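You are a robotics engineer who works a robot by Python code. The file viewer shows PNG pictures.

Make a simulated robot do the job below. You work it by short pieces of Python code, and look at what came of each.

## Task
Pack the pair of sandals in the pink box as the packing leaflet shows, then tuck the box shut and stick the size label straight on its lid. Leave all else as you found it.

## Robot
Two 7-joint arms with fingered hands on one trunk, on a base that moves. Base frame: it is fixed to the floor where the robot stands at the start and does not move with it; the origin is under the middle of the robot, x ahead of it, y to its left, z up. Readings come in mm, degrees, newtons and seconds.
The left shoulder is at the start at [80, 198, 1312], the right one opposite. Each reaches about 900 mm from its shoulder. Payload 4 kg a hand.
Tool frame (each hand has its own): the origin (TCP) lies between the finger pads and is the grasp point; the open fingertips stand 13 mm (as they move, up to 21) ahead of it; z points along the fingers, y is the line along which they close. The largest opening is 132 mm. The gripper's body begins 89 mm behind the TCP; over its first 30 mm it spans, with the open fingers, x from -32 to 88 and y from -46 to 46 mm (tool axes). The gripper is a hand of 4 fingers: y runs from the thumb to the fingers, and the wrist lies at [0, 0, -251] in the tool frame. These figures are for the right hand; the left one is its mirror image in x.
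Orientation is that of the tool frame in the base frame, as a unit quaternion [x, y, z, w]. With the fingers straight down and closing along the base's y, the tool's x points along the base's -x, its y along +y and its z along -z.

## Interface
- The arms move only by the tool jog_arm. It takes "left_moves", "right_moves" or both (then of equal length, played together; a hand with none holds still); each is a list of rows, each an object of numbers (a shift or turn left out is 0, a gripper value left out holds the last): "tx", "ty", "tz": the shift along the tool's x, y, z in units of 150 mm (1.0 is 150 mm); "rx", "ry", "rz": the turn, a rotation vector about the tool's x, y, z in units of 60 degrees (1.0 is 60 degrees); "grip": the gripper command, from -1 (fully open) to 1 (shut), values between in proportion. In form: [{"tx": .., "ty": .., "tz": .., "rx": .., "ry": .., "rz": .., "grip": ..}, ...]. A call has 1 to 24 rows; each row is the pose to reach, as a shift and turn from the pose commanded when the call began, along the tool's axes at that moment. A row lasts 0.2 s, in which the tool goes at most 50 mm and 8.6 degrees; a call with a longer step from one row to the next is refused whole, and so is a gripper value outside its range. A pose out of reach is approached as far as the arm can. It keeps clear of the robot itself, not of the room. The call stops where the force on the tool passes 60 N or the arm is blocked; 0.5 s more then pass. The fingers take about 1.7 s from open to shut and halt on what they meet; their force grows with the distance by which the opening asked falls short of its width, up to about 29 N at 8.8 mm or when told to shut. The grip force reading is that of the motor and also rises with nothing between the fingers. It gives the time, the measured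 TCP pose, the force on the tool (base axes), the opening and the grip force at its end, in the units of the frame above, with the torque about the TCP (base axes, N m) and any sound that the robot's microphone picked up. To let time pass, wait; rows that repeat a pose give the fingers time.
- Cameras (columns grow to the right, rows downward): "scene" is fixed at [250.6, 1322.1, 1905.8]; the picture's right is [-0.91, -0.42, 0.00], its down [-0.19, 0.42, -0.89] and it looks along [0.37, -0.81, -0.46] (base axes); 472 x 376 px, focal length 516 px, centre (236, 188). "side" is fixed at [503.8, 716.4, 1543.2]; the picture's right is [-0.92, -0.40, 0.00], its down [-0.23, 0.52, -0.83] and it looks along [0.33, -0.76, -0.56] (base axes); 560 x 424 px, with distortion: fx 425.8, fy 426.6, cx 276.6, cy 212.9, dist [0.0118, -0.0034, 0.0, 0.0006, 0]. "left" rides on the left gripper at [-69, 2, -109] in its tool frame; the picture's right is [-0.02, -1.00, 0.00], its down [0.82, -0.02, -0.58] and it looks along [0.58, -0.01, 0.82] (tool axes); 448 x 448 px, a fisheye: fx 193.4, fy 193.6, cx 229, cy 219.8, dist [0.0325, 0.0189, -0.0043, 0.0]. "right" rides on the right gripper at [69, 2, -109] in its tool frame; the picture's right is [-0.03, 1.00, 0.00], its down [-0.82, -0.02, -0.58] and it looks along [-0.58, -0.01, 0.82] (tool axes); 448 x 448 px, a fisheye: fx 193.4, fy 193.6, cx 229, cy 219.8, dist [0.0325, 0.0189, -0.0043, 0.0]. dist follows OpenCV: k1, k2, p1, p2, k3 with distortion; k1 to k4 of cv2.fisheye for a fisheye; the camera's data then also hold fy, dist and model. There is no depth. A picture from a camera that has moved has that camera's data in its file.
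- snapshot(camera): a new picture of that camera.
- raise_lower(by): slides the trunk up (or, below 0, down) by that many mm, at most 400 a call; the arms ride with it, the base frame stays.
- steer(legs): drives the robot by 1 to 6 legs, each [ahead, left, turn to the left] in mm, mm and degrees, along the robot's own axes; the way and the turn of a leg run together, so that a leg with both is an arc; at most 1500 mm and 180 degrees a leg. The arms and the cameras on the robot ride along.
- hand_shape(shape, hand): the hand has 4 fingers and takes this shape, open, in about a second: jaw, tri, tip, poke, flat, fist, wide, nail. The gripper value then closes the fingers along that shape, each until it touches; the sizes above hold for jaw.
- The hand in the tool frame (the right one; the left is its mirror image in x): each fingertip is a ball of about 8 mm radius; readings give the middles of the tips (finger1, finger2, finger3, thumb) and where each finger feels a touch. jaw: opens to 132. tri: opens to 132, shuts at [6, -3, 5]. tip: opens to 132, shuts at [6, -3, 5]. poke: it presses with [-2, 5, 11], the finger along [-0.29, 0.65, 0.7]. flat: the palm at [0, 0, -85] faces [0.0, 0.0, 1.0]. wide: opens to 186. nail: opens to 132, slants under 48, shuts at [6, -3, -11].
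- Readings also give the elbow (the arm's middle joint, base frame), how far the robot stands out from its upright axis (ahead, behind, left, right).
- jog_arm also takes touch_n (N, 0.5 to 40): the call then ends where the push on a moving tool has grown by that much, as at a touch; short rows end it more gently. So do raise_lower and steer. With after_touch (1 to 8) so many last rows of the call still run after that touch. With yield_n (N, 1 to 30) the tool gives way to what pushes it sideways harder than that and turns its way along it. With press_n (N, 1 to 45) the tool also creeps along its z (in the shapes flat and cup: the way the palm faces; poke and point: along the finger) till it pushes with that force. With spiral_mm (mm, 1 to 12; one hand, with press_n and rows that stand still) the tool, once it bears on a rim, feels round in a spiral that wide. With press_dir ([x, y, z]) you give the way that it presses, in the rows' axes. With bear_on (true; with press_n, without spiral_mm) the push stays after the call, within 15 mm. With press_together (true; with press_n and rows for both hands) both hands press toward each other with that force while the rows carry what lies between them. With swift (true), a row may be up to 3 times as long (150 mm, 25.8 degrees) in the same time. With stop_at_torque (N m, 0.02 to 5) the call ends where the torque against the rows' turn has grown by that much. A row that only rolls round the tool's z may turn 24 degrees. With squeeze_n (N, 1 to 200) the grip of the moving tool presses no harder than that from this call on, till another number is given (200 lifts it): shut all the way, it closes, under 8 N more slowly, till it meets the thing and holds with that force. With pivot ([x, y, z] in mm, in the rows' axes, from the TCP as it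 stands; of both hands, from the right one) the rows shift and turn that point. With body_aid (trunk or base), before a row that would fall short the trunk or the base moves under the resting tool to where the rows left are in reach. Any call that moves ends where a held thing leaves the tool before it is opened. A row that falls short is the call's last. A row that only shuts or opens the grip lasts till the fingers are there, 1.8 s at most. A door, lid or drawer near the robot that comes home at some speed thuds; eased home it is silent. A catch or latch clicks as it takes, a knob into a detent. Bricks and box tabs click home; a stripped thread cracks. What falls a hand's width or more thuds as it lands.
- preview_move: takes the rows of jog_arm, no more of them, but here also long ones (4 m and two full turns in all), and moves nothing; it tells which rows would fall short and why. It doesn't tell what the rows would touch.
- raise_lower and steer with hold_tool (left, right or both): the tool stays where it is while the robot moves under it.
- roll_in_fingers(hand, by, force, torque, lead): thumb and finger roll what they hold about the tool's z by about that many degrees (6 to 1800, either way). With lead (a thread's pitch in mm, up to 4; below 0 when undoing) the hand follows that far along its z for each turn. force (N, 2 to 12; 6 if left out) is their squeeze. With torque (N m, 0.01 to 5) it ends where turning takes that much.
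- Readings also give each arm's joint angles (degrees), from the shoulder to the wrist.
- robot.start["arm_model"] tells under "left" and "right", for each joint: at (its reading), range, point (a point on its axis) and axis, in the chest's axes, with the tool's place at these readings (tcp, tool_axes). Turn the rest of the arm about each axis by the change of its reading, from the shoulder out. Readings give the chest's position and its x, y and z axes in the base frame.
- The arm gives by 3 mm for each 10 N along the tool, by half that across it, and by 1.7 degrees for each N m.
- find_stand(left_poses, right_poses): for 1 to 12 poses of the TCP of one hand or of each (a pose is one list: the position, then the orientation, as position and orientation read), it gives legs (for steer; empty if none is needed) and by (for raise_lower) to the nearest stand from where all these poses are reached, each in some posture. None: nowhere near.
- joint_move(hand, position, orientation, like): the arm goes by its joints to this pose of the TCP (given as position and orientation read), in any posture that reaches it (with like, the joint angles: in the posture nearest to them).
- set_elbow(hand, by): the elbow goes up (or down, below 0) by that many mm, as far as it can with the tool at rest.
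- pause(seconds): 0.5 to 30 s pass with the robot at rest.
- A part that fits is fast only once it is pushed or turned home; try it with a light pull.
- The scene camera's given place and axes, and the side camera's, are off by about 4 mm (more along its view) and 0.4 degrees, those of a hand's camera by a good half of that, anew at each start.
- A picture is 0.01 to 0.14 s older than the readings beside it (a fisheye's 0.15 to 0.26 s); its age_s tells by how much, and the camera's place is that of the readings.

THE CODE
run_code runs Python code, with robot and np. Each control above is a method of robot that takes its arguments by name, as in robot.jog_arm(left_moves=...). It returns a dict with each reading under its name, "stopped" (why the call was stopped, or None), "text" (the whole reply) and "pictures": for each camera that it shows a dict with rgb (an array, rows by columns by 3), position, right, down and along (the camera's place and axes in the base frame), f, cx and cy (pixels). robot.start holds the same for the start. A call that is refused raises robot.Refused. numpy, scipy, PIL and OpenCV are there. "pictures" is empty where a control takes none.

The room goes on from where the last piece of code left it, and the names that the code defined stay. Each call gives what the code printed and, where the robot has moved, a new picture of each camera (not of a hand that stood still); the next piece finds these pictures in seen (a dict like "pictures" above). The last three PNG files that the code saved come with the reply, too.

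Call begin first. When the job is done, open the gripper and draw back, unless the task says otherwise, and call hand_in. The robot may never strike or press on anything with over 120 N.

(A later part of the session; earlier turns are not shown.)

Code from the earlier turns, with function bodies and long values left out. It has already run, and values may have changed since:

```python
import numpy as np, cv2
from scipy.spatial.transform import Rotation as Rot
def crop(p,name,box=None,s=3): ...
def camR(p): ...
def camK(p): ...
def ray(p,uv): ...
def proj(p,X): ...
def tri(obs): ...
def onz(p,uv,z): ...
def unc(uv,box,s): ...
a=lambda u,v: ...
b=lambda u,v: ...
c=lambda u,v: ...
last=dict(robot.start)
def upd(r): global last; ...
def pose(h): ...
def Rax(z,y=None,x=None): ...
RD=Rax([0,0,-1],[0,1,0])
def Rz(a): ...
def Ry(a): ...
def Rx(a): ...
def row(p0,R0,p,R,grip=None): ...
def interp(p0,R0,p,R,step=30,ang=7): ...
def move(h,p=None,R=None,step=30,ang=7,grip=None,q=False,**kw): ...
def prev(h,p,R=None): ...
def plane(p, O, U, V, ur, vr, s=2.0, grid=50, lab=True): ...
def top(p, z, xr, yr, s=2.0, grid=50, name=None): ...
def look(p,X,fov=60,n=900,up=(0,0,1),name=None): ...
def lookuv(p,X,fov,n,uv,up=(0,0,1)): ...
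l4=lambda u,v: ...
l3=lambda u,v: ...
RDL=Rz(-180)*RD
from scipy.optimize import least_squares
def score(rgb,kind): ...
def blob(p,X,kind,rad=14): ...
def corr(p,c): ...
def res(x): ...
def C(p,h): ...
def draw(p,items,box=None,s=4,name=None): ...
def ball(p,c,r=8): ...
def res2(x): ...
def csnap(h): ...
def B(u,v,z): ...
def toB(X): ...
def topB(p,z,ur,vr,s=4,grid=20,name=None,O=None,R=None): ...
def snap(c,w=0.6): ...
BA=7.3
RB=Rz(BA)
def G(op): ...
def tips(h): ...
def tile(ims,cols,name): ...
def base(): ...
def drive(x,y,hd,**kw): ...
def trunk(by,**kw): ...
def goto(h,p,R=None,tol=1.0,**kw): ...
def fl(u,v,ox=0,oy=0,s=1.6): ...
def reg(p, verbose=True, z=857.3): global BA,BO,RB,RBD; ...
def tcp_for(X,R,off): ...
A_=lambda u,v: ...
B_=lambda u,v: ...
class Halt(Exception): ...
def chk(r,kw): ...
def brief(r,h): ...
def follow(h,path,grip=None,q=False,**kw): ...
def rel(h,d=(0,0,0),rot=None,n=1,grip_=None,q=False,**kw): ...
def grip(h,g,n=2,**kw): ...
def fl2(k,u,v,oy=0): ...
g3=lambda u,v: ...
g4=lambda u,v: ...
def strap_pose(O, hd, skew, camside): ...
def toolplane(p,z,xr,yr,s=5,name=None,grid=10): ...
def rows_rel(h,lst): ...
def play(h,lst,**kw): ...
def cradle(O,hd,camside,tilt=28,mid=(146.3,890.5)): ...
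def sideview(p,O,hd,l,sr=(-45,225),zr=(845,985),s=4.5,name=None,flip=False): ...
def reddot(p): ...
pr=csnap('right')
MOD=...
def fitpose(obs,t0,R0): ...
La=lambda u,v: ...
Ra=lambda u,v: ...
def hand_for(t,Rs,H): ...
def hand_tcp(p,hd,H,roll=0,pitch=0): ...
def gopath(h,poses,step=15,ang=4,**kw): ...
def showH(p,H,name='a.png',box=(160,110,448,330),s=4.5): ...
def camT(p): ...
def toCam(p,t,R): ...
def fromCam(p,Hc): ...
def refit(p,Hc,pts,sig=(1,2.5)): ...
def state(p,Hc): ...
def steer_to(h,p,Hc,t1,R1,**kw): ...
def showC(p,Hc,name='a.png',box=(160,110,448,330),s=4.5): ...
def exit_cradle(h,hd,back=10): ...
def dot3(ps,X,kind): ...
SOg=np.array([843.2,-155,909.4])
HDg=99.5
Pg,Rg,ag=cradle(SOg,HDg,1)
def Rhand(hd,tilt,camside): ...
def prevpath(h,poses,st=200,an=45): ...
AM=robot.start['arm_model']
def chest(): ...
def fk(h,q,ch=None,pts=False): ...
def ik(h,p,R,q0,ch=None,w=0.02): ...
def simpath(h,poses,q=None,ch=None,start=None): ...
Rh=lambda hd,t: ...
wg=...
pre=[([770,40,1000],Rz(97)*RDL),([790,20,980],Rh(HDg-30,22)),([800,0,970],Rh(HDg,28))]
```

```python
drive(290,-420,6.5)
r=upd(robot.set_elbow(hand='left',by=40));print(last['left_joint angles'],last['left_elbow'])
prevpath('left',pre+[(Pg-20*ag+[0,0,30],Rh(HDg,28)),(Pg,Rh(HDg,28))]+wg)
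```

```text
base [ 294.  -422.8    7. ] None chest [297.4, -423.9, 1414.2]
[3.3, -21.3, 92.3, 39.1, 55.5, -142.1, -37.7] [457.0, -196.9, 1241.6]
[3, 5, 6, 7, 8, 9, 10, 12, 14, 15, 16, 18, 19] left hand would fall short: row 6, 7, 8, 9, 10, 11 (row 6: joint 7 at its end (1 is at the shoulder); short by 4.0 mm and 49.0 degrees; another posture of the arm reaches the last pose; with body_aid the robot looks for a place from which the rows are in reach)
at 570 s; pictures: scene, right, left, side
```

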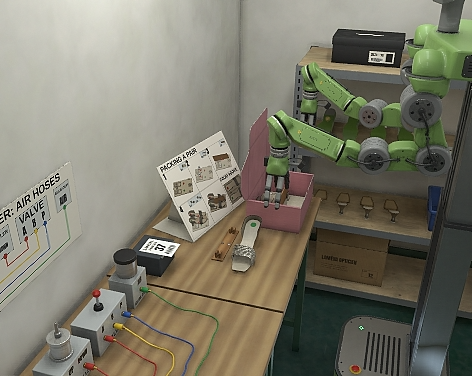

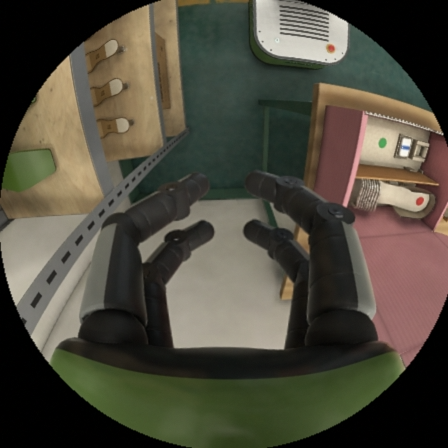

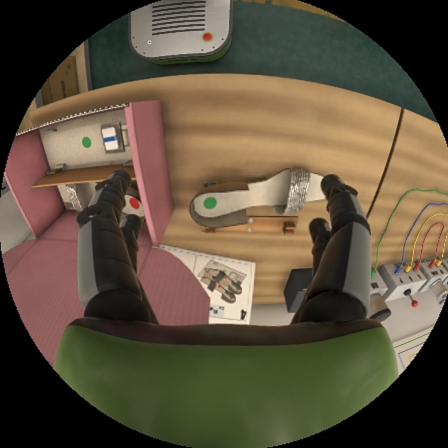

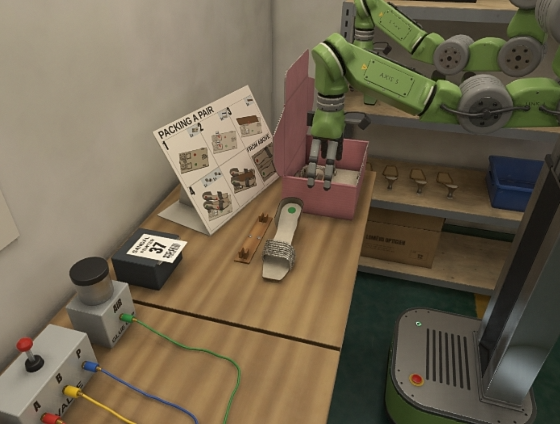

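```python
grip('left',G(21),2,squeeze_n=25)
goto('left',[845,-20,1000],Rz(9)*RDL);p=csnap('left')
b_=blob(p,SOg,'g',25);SOg2=onz(p,b_[1:3],909.4);print(SOg2,b_)
topB(p,860.7,(150,230),(-45,45),6,10,O=SOg2,R=Rz(99.5),name='a.png')
move('left',[770,20,1000],Rz(97)*RDL)
print(last['left_joint angles'])
prevpath('left',pre[1:]+[(Pg-20*ag+[0,0,30],Rh(HDg,28)),(Pg,Rh(HDg,28))]+wg)
```

```text
left p [ 754.4 -143.5 1059.8] z [ 0.  0. -1.] y [ 0.12 -0.99 -0.  ] F [ 0.  -0.5 -0.4] M [0.   0.05 0.01] open 21.4 gf 0.1 
left p [ 844.2  -18.7 1001. ] z [ 0.    0.01 -1.  ] y [ 0.15 -0.99 -0.01] F [-0.2 -0.2  0.2] M [-0.02  0.01 -0.01] open 21.7 gf 0.1 
[ 842.73 -156.84  909.4 ] (np.float64(1.4587873647701697), np.float64(108.57769248685773), np.float64(148.65924462093218), np.int64(231))
left p [768.9  19.8 999.8] z [-0. -0. -1.] y [ 0.99  0.12 -0.  ] F [-0.5 -0.2 -1. ] M [-0.04  0.04 -0.03] open 21.7 gf 0.0 
[22.5, -0.1, 77.8, 21.0, 42.4, -122.4, 20.1]
[2, 3, 4, 5, 6, 7, 9, 11, 12, 13, 15, 16] every row is in reach
at 581 s; pictures: scene, left, side, a.png
```

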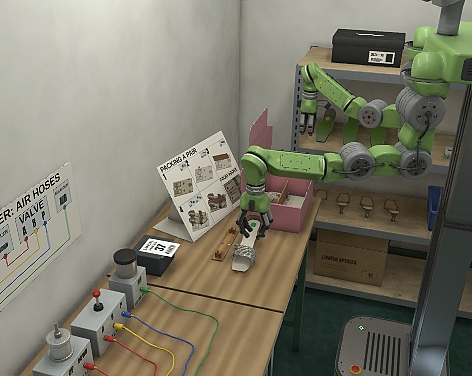

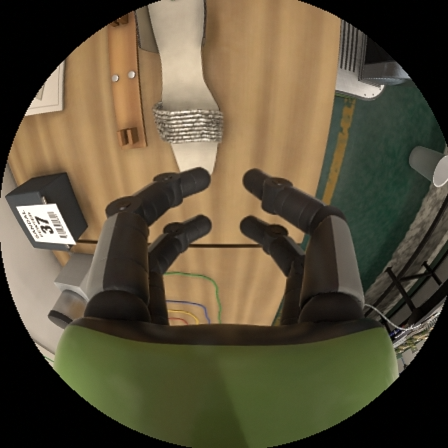

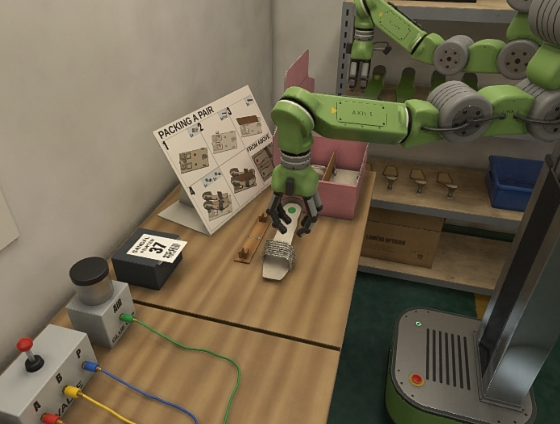

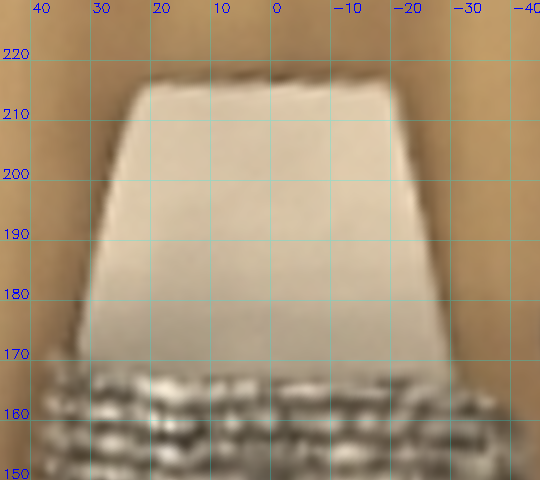

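```python
SOg=np.array([842.7,-156.6,909.4]);HDg=99.7
Pg,Rg,ag=cradle(SOg,HDg,1)
Rg2=Rot.from_rotvec(np.radians(-2.5)*Rz(HDg).apply([1,0,0]))*Rg
Pg=Pg-1*ag
print('wrist',toB(Pg-20*ag+Rg2.apply([0,0,-251])))
gopath('left',pre[1:],step=25,ang=6)
goto('left',Pg-19*ag+[0,0,25],Rg2,step=6)
crop(snap('side'),'b.png',(200,60,400,300),4)
pl=csnap('left');toolplane(pl,4,(-50,50),(-60,60),5,'a.png')
X,Q,P,A=fk('left',last['left_joint angles']);print(last['left_joint angles'],toB(P[5]))
```

```text
wrist [  40.84  239.8  1123.71]
left p [799.8  -2.  969.9] z [-0.07  0.46 -0.88] y [-0.14  0.87  0.47] F [-0.1  0.5 -0.2] M [ 0.01 -0.01  0.04] open 21.7 gf 0.1 
left p [822.6 -34.6 925.5] z [-0.04  0.47 -0.88] y [-0.17  0.87  0.47] F [-0.9  0.5 -0.6] M [0.02 0.01 0.02] open 21.7 gf 0.0 
[0.8, 4.5, 63.9, 16.0, 3.0, -100.4, 126.5] [  38.59  240.23 1150.25]
at 590 s; pictures: scene, left, side, b.png, a.png
```

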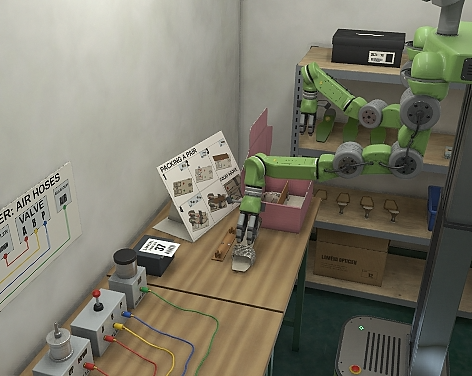

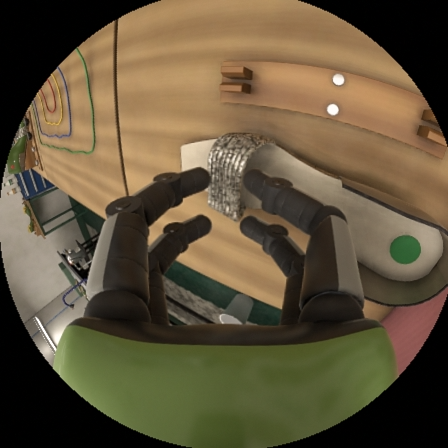

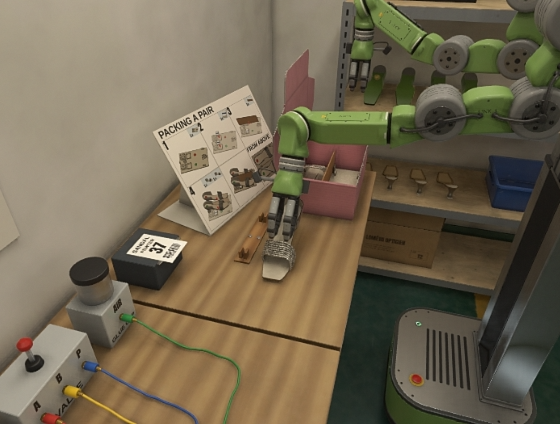

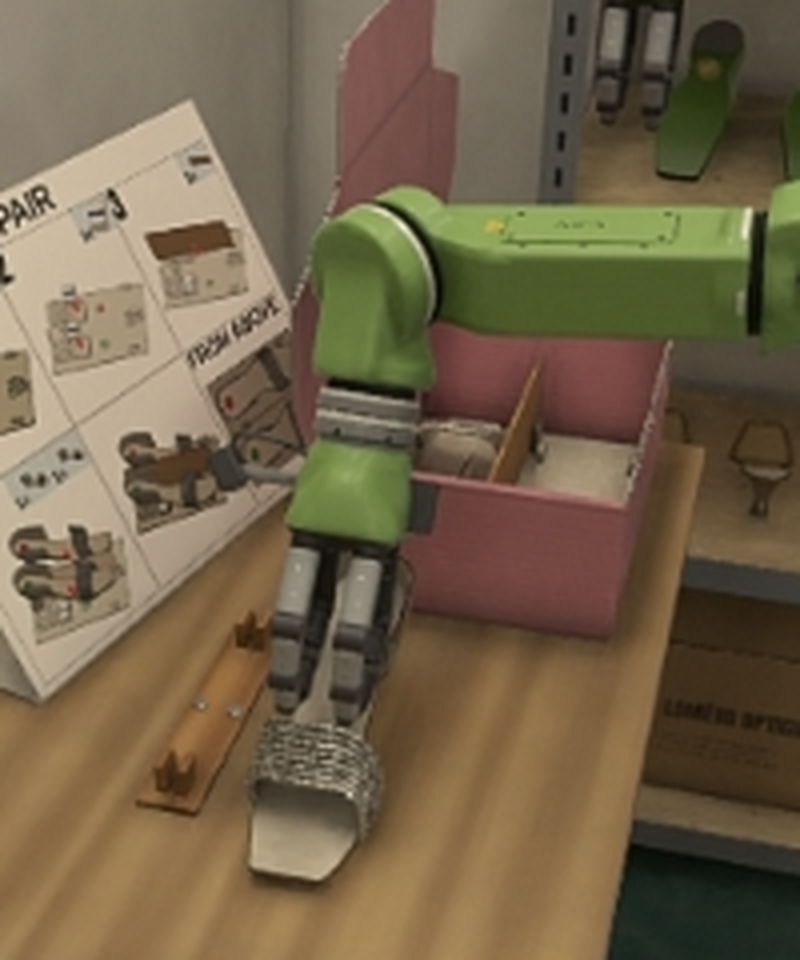

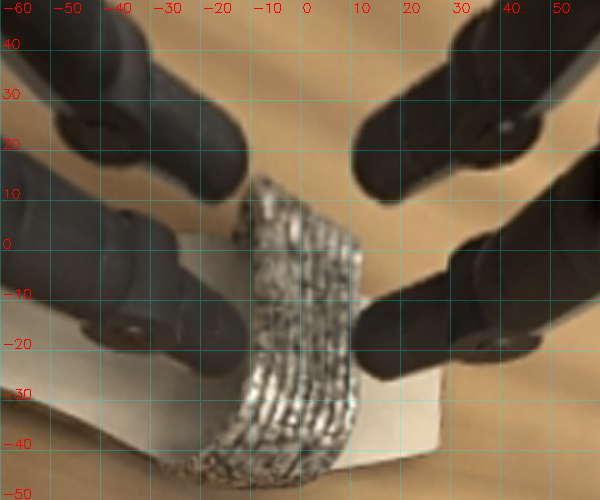

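```python
b_=blob(pl,SOg,'g',25);print(Rz(-HDg).apply(onz(pl,b_[1:3],909.4)-SOg),Rz(-HDg).apply(pose('left')[0]-(Pg-19*ag+[0,0,25])))
r=rel('left',[0,0,-25],n=12,touch_n=3)
if r['stopped']:raise Halt('touch')
r=rel('left',19*ag,n=10,touch_n=3)
if r['stopped']:raise Halt('touch')
print(Rz(-HDg).apply(pose('left')[0]-Pg))
pl0=csnap('left');Hc0=toCam(pl0,np.array([SOg[0],SOg[1],850.5]),Rz(HDg))
showC(pl0,Hc0)
for o in(16,12.5,9):
    r=grip('left',G(o),2,squeeze_n=10)
    if r['left_grip_force']>2.5:break
```

```text
[-1.41 -0.07  0.  ] [-1.61 -0.84 -1.15]
left p [821.  -32.7 901.3] z [-0.04  0.47 -0.88] y [-0.17  0.87  0.47] F [1.2 0.4 0.4] M [-0.02  0.02  0.1 ] open 21.1 gf 0.0 
    touch [None, None, [26.4, -51.0, -43.2], None]
left p [819.4 -16.8 894.5] z [-0.04  0.47 -0.88] y [-0.17  0.87  0.47] F [-0.5  0.9  0. ] M [ 0.04 -0.02 -0.02] open 21.2 gf 0.0 
[-1.29 -0.59 -0.77]
left p [818.9 -17.1 895. ] z [-0.04  0.47 -0.88] y [-0.16  0.87  0.47] F [ 0.8 -0.3  0.7] M [-0.01  0.02 -0.01] open 14.9 gf 0.1 
left p [819.2 -16.2 894.7] z [-0.04  0.47 -0.88] y [-0.17  0.87  0.47] F [-0.3  1.   0.5] M [ 0.    0.   -0.02] open 13.0 gf 0.0 
    touch [None, [16.4, 9.3, 9.7], None, None]
left p [819.5 -15.4 895.1] z [-0.04  0.48 -0.88] y [-0.17  0.86  0.48] F [-0.5  2.2  0.8] M [ 0.14  0.08 -0.02] open 11.1 gf 8.3 
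    touch [[-15.0, 8.6, 12.4], [17.0, 10.3, 12.7], [20.3, -5.4, 0.3], [-19.5, -13.3, -9.8]]
at 598 s; pictures: scene, left, side, a.png
```

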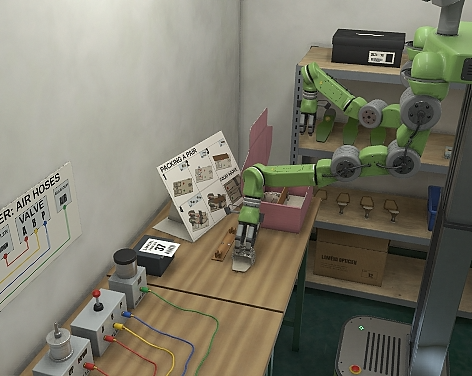

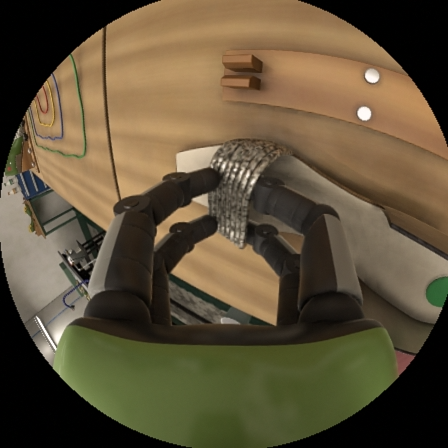

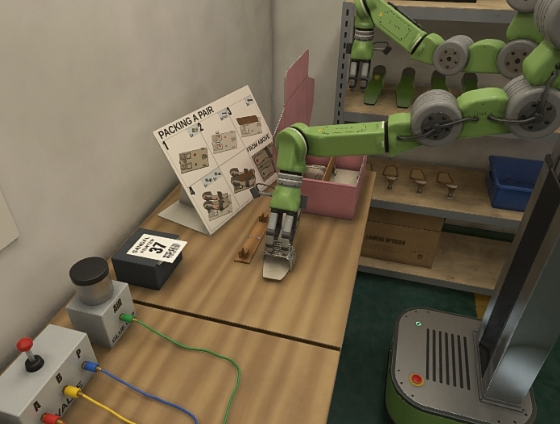

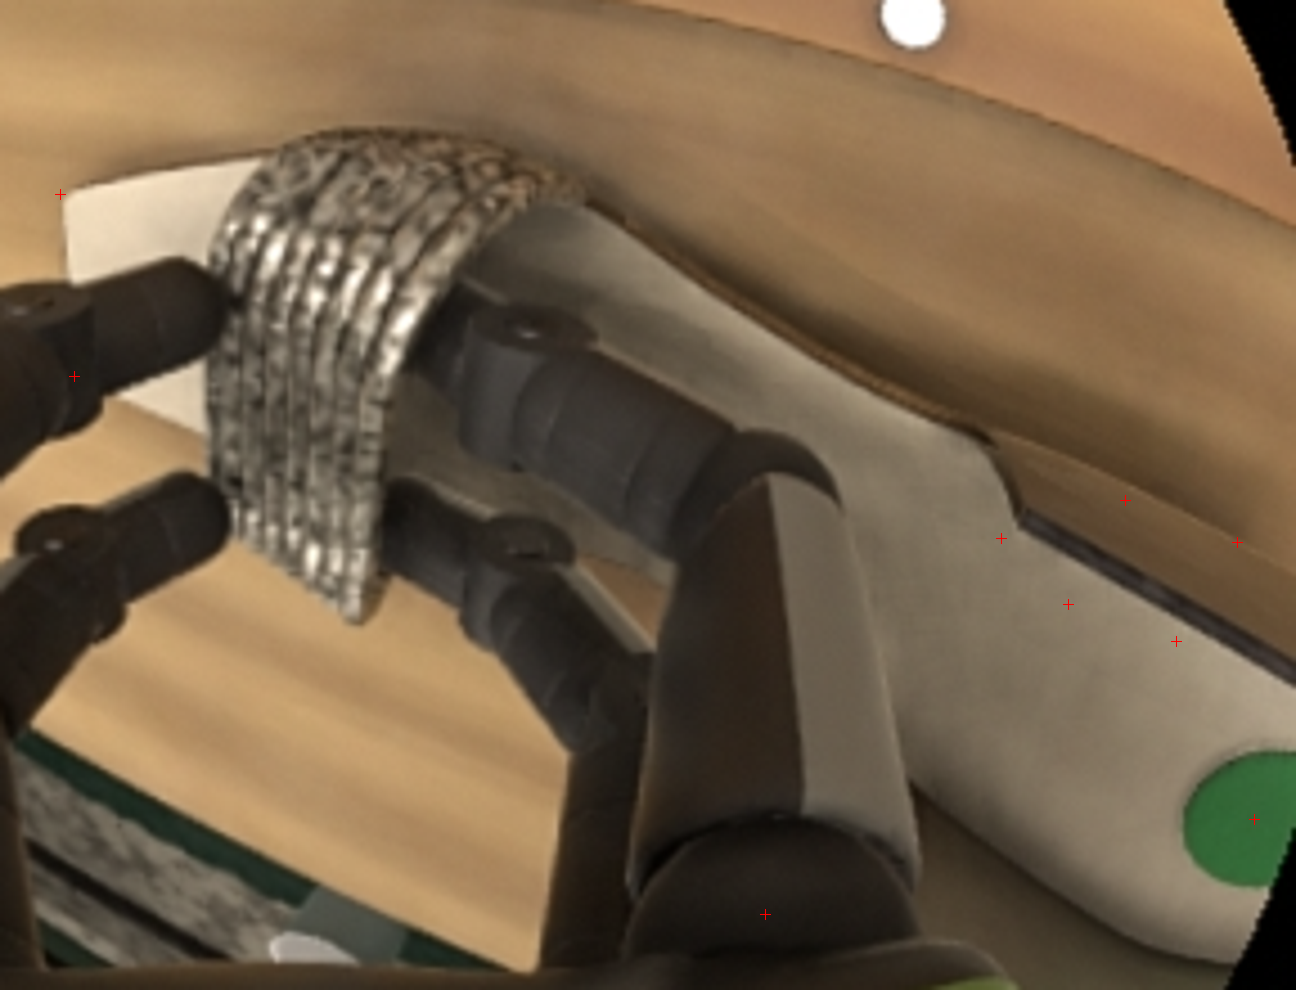

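```python
MOD['cupR']=[58.5,-32.2,920.8];MOD['cupL']=[58.5,26.9,920.8]
rel('left',[0,0,8],n=5)
grip('left',G(5.5),3,squeeze_n=10)
rel('left',[0,0,17],n=8)
upd(robot.pause(seconds=2));pl=csnap('left');brief(last,'left')
showC(pl,Hc0)
crop(snap('side',0),'b.png',(220,140,340,300),6)
```

```text
left p [818.9 -16.6 901.4] z [-0.04  0.48 -0.88] y [-0.16  0.86  0.48] F [ 0.5  0.1 -2. ] M [ 0.15  0.04 -0.02] open 11.0 gf 6.2 
    touch [[-15.4, 9.6, 11.4], [15.8, 9.1, 12.1], [20.0, -7.1, 0.2], [-19.4, -13.7, -8.5]]
left p [819.2 -16.8 901.9] z [-0.04  0.47 -0.88] y [-0.17  0.87  0.47] F [ 0.2  0.2 -1.4] M [ 0.11  0.04 -0.03] open 8.1 gf 9.2 
    touch [[-14.7, 4.9, 9.9], [18.7, 6.1, 9.0], [20.2, -4.0, 1.3], [-19.4, -5.4, -2.2]]
left p [819.3 -15.8 919.3] z [-0.04  0.47 -0.88] y [-0.17  0.87  0.47] F [-0.6  0.2 -1.2] M [0.14 0.01 0.  ] open 10.0 gf 10.1 
    touch [[-14.9, 5.1, 10.0], [18.0, 6.5, 8.4], [19.4, -4.1, 0.2], [-19.0, -5.1, -0.6]]
left p [819.4 -15.8 919.2] z [-0.04  0.47 -0.88] y [-0.17  0.87  0.47] F [-0.1  1.2 -2. ] M [0.16 0.01 0.  ] open 9.7 gf 9.9 
    touch [[-14.8, 4.9, 10.8], [18.2, 6.1, 9.7], [20.2, -3.9, 0.5], [-20.2, -5.0, 0.5]]
at 605 s; pictures: scene, left, side, a.png, b.png
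```

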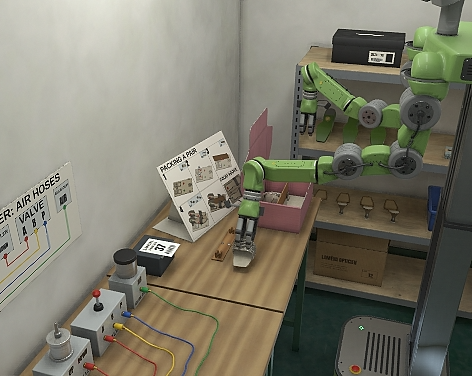

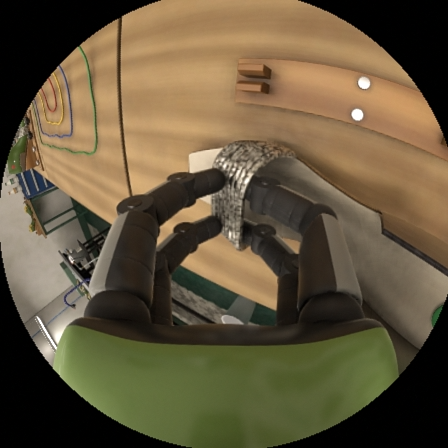

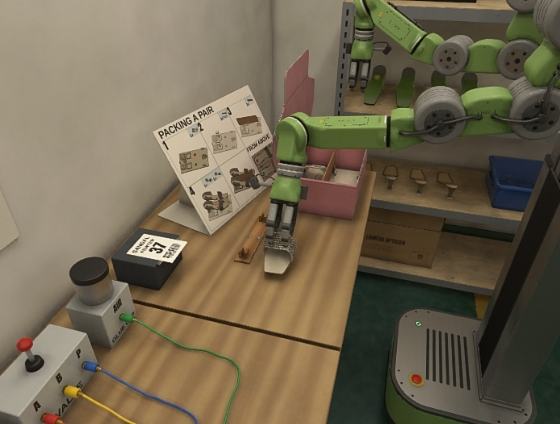

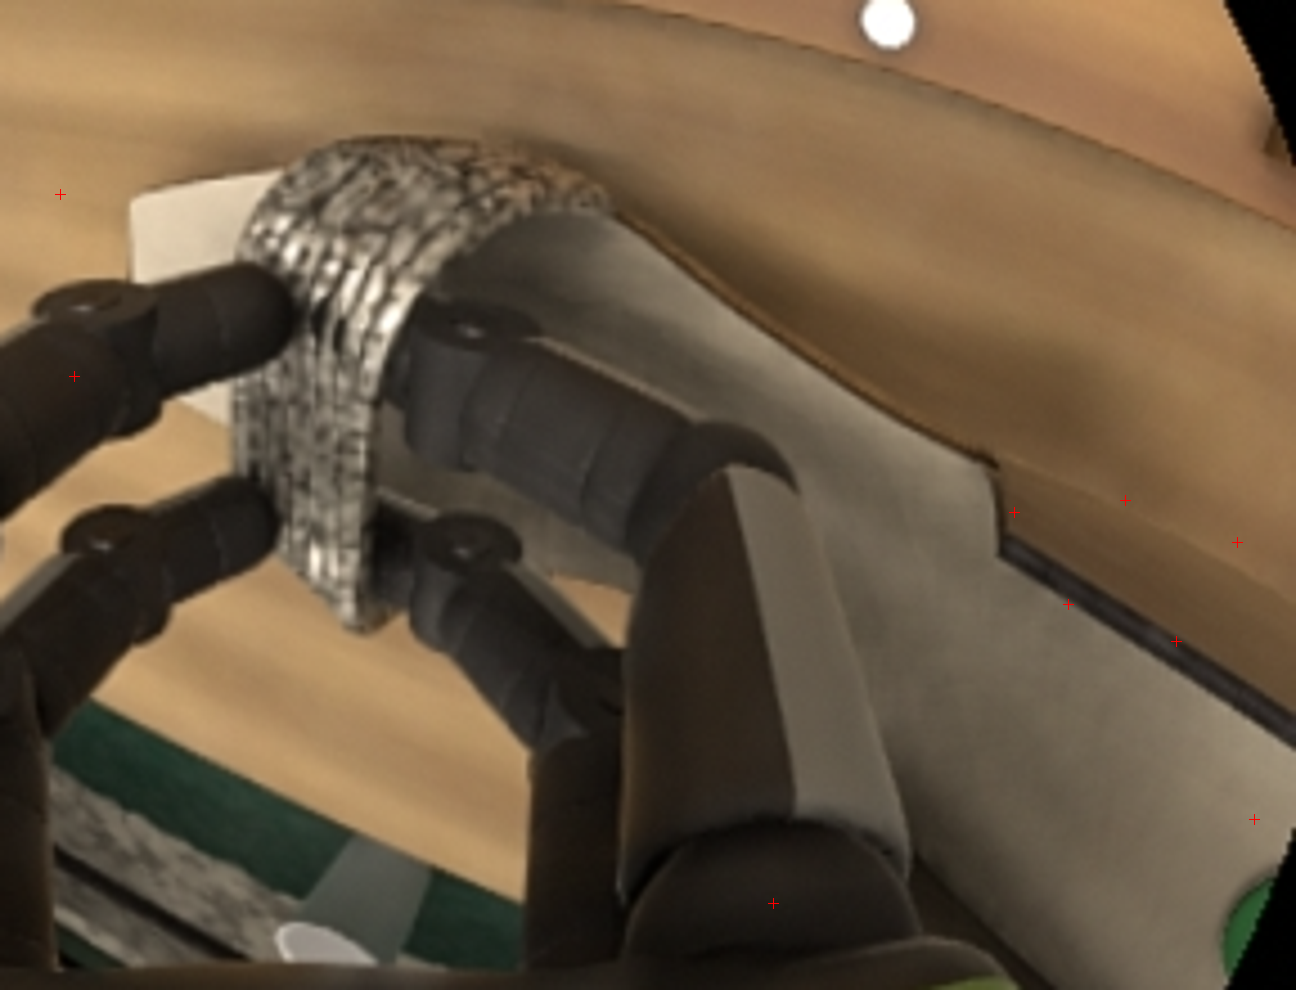

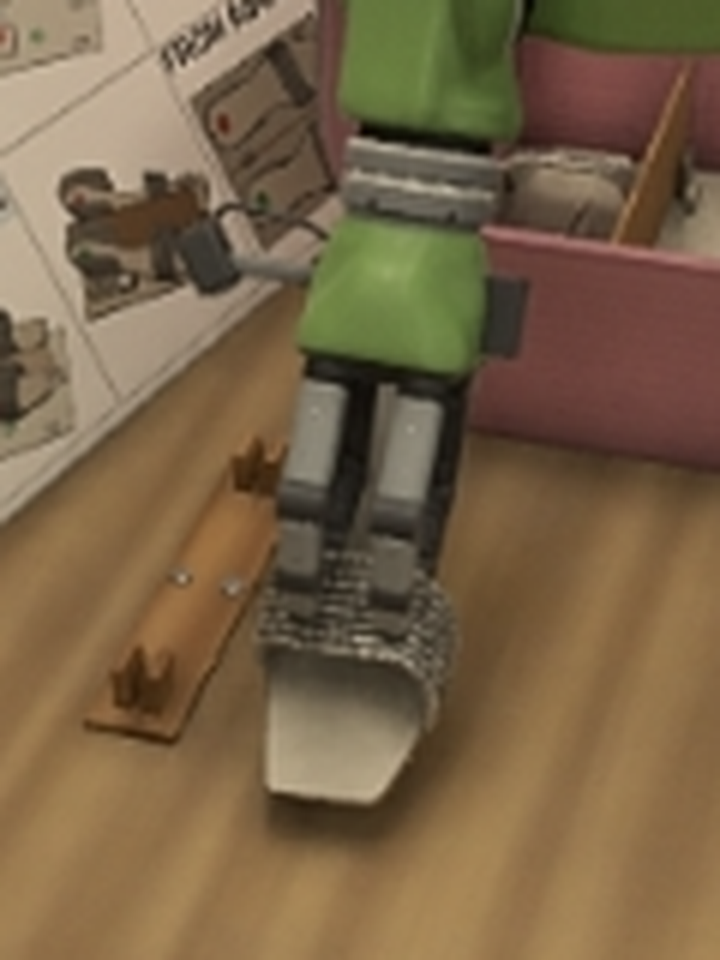

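```python
Hc=refit(pl,Hc0,[('toeR',Ra(131,204)),('cupR',Ra(998,555))],sig=(2,8))
t,R=fromCam(pl,Hc);print(t,R.as_euler('ZYX',degrees=True))
pp,Q=pose('left');Hg=(Q.inv().apply(t-pp),Q.inv()*R)
wg=[hand_tcp([790,40,990],HDg,Hg,pitch=2),hand_tcp([790,30,1030],HDg,Hg),hand_tcp([810,10,1035],50,Hg),hand_tcp([850,-10,1035],0,Hg),hand_tcp([810,-50,1035],-45,Hg),hand_tcp([770,-110,1040],BA-90,Hg)]
gopath('left',wg,step=14,ang=3.5)
grip('right',-1)
Ro=Rz(55)*Ry(-40)*RD
prevpath('right',[([760,-560,1080],Rz(30)*Ry(-15)*RD),([660,-290,1050],Ro)])
```

```text
dx [-1.41 -2.83 -2.57  0.85  9.09  1.31] res [-0.18 -0.33 -0.02  0.08]
[ 844.62 -162.29  897.48] [101.19   9.07   0.98]
left p [ 770.7 -110.2 1040.9] z [ 0.01 -0.61 -0.79] y [ 0.11 -0.79  0.61] F [ 0.4  0.2 -1.4] M [-0.13  0.02  0.03] open 8.2 gf 9.9 
    touch [[-16.1, 4.1, 8.9], [18.5, 5.1, 9.2], [19.6, -3.9, 0.8], [-20.1, -4.5, 2.5]]
right p [ 824.4 -703.9 1081. ] z [ 0.  0. -1.] y [-0.12  0.99  0.  ] F [-1.4 -0.2  0.5] M [-0.01 -0.02 -0.01] open 131.0 gf 0.1 
[1, 3] every row is in reach
at 622 s; pictures: scene, right, left, side
```

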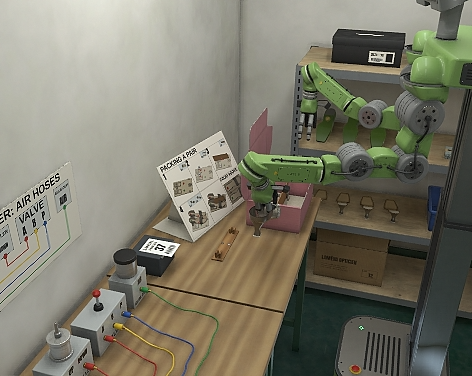

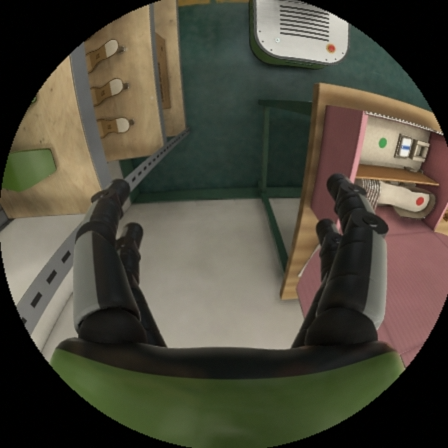

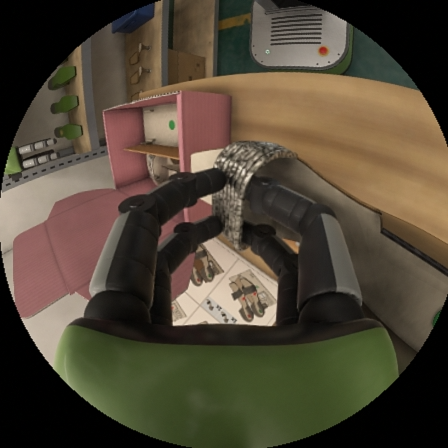

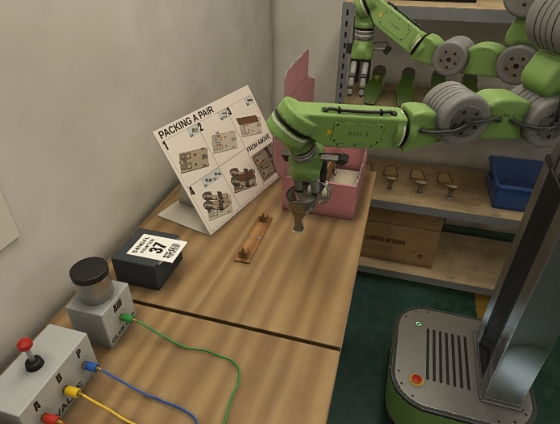

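```python
gopath('left',[hand_tcp(B(-50,-34,1035),BA-90,Hg)],step=14)
Ro=Rz(55)*Ry(-30)*RD
prevpath('right',[([760,-640,1060],Rz(30)*Ry(-15)*RD),([690,-560,1020],Ro)])
gopath('right',[([760,-640,1060],Rz(30)*Ry(-15)*RD),([690,-560,1020],Ro)],step=25,ang=6)
pr=csnap('right');pl=csnap('left')
t,R=fromCam(pl,Hc)
draw(pr,[([t+R.apply(np.array(v)-[0,0,850.5])],(255,0,0)) for k,v in MOD.items()],(130,170,350,340),6,'b.png')
showC(pl,Hc)
```

```text
left p [ 776.5 -435.4 1035.7] z [ 0.01 -0.61 -0.8 ] y [ 0.11 -0.79  0.6 ] F [-0.8  0.3 -2.4] M [-0.11 -0.01  0.  ] open 8.3 gf 9.5 
    touch [[-15.5, 3.7, 9.8], [17.9, 5.1, 9.0], [19.3, -4.2, 0.5], [-19.7, -4.5, 1.3]]
[1, 2] every row is in reach
right p [ 742.  -620.2 1048.6] z [ 0.25  0.19 -0.95] y [-0.59  0.81  0.01] F [-0.1  0.2 -0.9] M [0.01 0.02 0.04] open 131.0 gf 0.0 STOP: stopped in row 8 (right hand): the arm was blocked (arm near the robot's body); the commanded pose is now the 
Traceback (most recent call last):
  File "code96", line 5, in <module>
    gopath('right',[([760,-640,1060],Rz(30)*Ry(-15)*RD),([690,-560,1020],Ro)],step=25,ang=6)
    ~~~~~~^^^^^^^^^^^^^^^^^^^^^^^^^^^^^^^^^^^^^^^^^^^^^^^^^^^^^^^^^^^^^^^^^^^^^^^^^^^^^^^^^^
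  File "code76", line 18, in gopath
    return follow(h,path,**kw)
  File "code39", line 19, in follow
    chk(r,kw)
    ~~~^^^^^^
  File "code39", line 5, in chk
    raise Halt(r['stopped'] or [l for l in r['text'].split('\n') if 'out of reach' in l])
Halt: stopped in row 8 (right hand): the arm was blocked (arm near the robot's body); the commanded pose is now the measured one
at 630 s; pictures: scene, right, left, side
```

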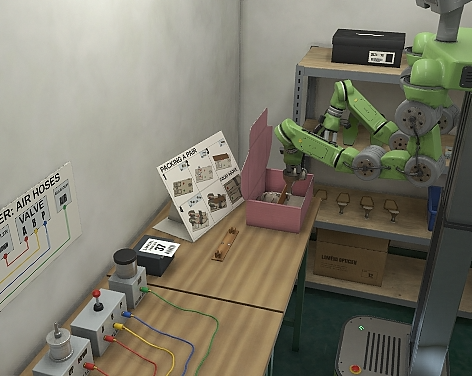

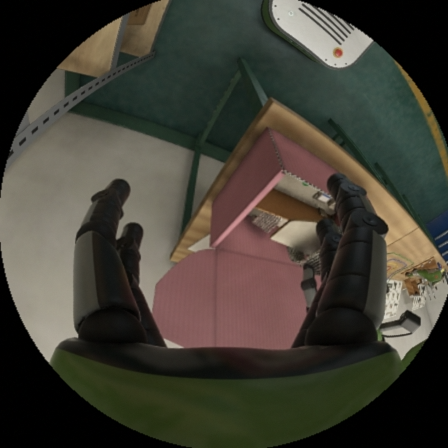

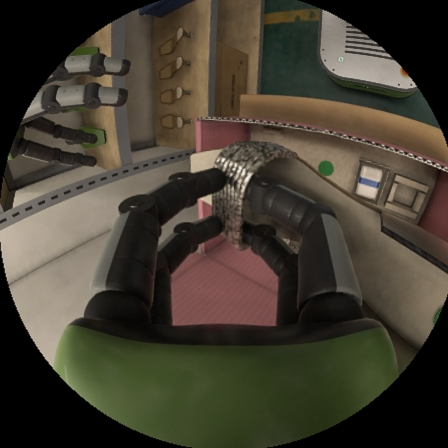

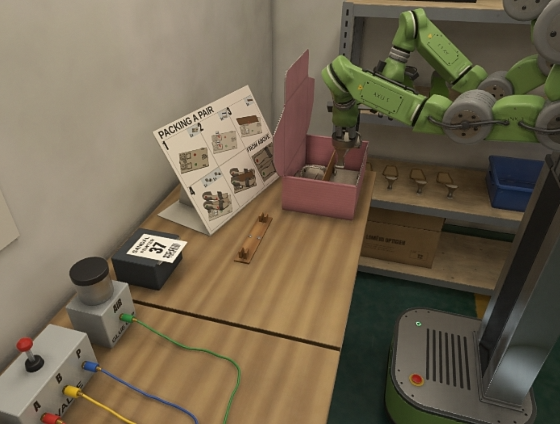

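```python
move('right',[748,-630,1040],Rz(76)*Ry(-18)*RD)
pr=csnap('right');pl=csnap('left')
t,R=fromCam(pl,Hc)
draw(pr,[([t+R.apply(np.array(v)-[0,0,850.5])],(255,0,0)) for k,v in MOD.items()],(160,190,310,320),8,'b.png')
showC(pl,Hc)
```

```text
right p [ 747.4 -628.  1040.1] z [ 0.08  0.31 -0.95] y [-0.97  0.24 -0.  ] F [0.3 0.6 0.4] M [0.   0.01 0.01] open 131.0 gf 0.0
at 634 s; pictures: scene, right, side, b.png, a.png
```

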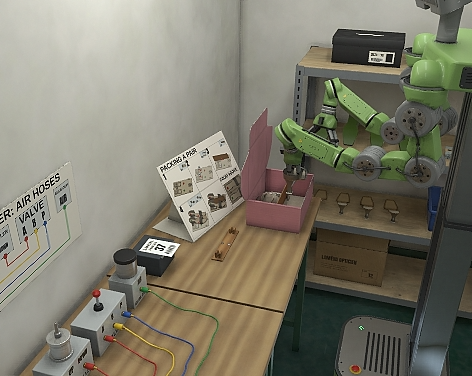

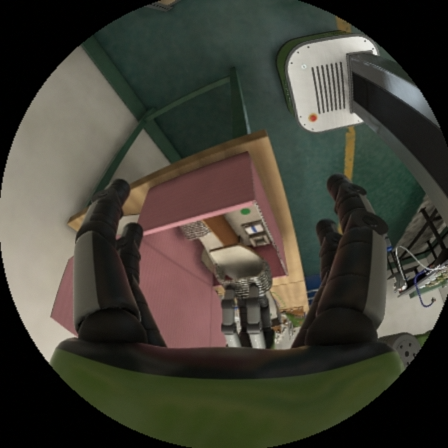

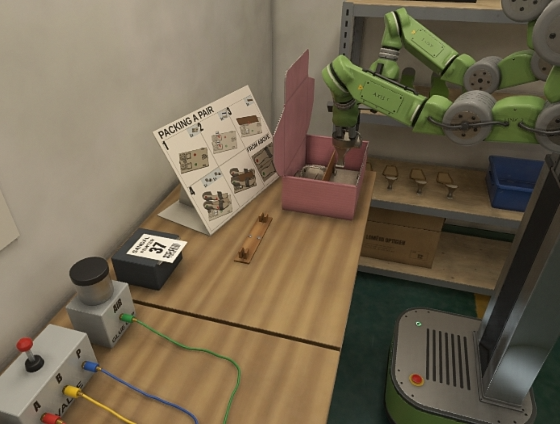

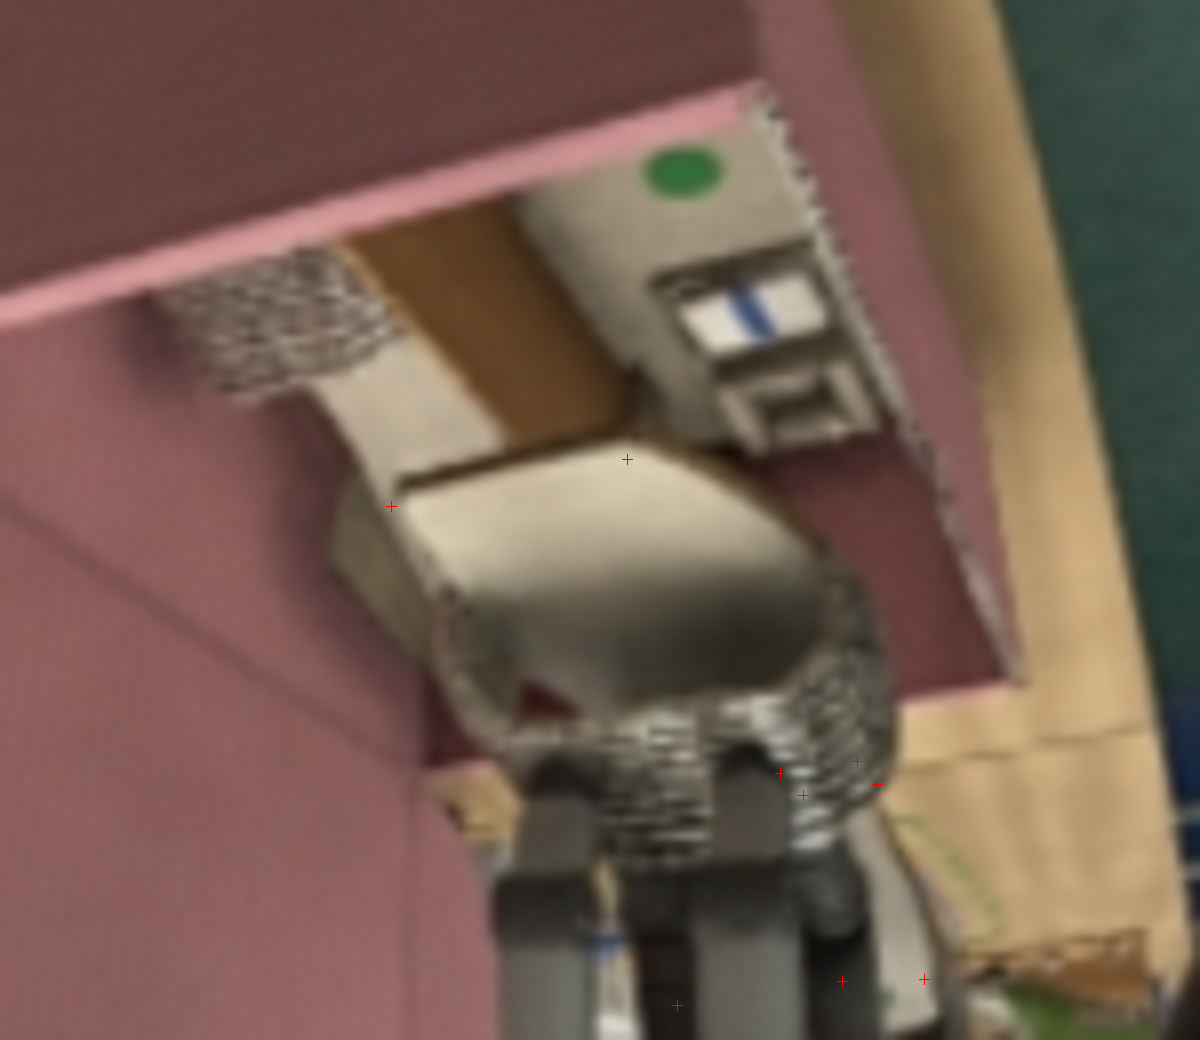

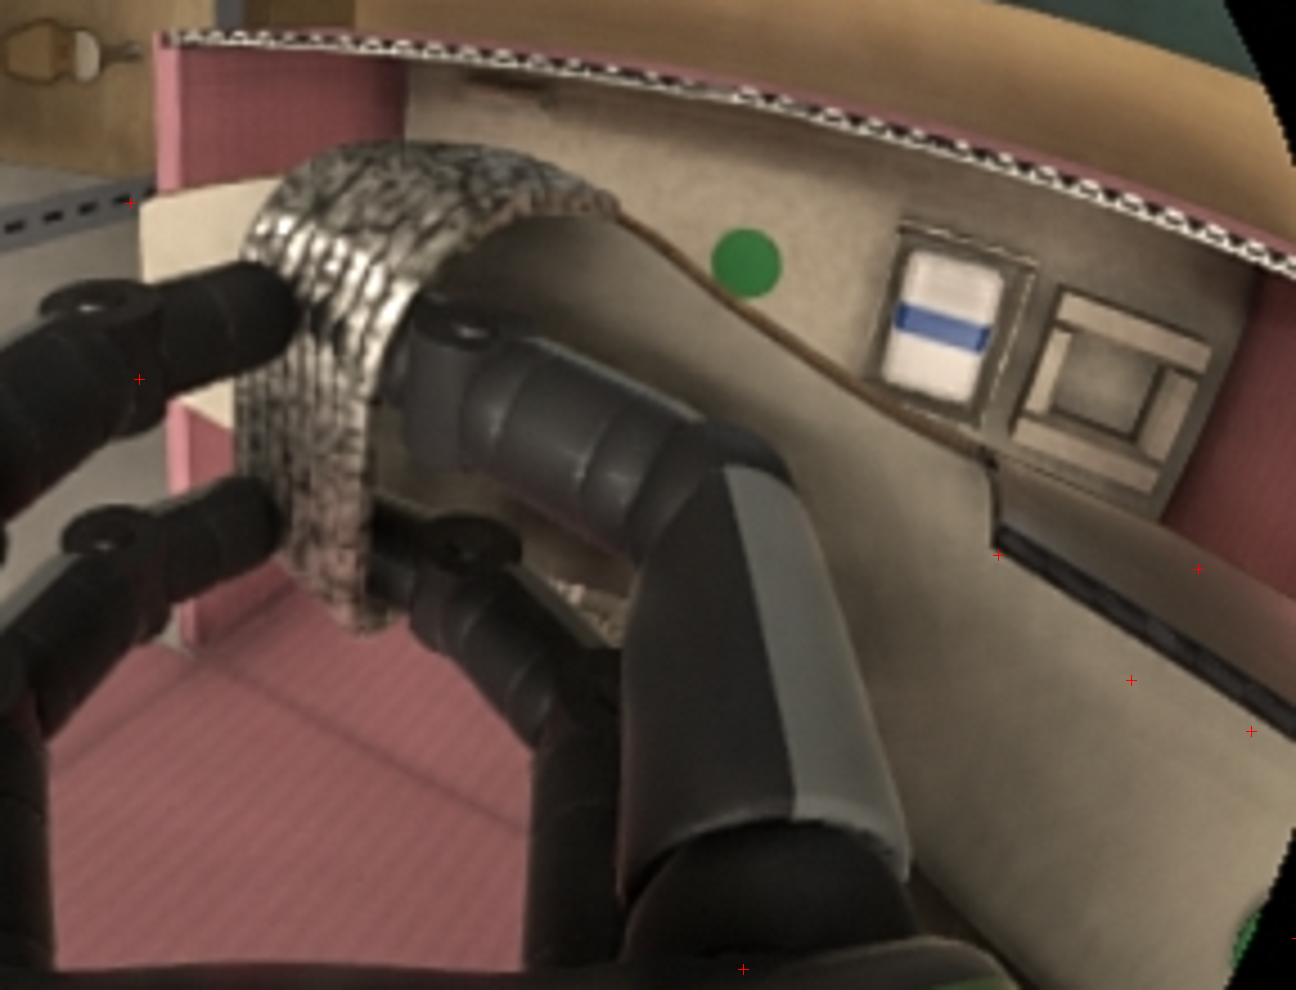

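```python
rel('left',RB.apply([20,0,50]),n=5,q=True)
move('right',[745,-625,945],Rz(72)*Ry(-25)*RD,step=15)
pr=csnap('right');pl=csnap('left')
t,R=fromCam(pl,Hc)
uv=proj(pr,t+R.apply([100,0,20]));bx=(int(uv[0])-70,int(uv[1])-65,int(uv[0])+70,int(uv[1])+55);print(bx)
draw(pr,[([t+R.apply(np.array(v)-[0,0,850.5])],(255,0,0)) for k,v in MOD.items()],bx,8,'b.png')
showC(pl,Hc)
```

```text
right p [ 747.2 -624.8  945.4] z [ 0.13  0.4  -0.91] y [-0.95  0.31 -0.  ] F [-0.3 -0.2 -0.2] M [-0.02 -0.01  0.  ] open 131.0 gf 0.1 
(180, 285, 320, 405)
at 638 s; pictures: scene, right, left, side, b.png, a.png
```

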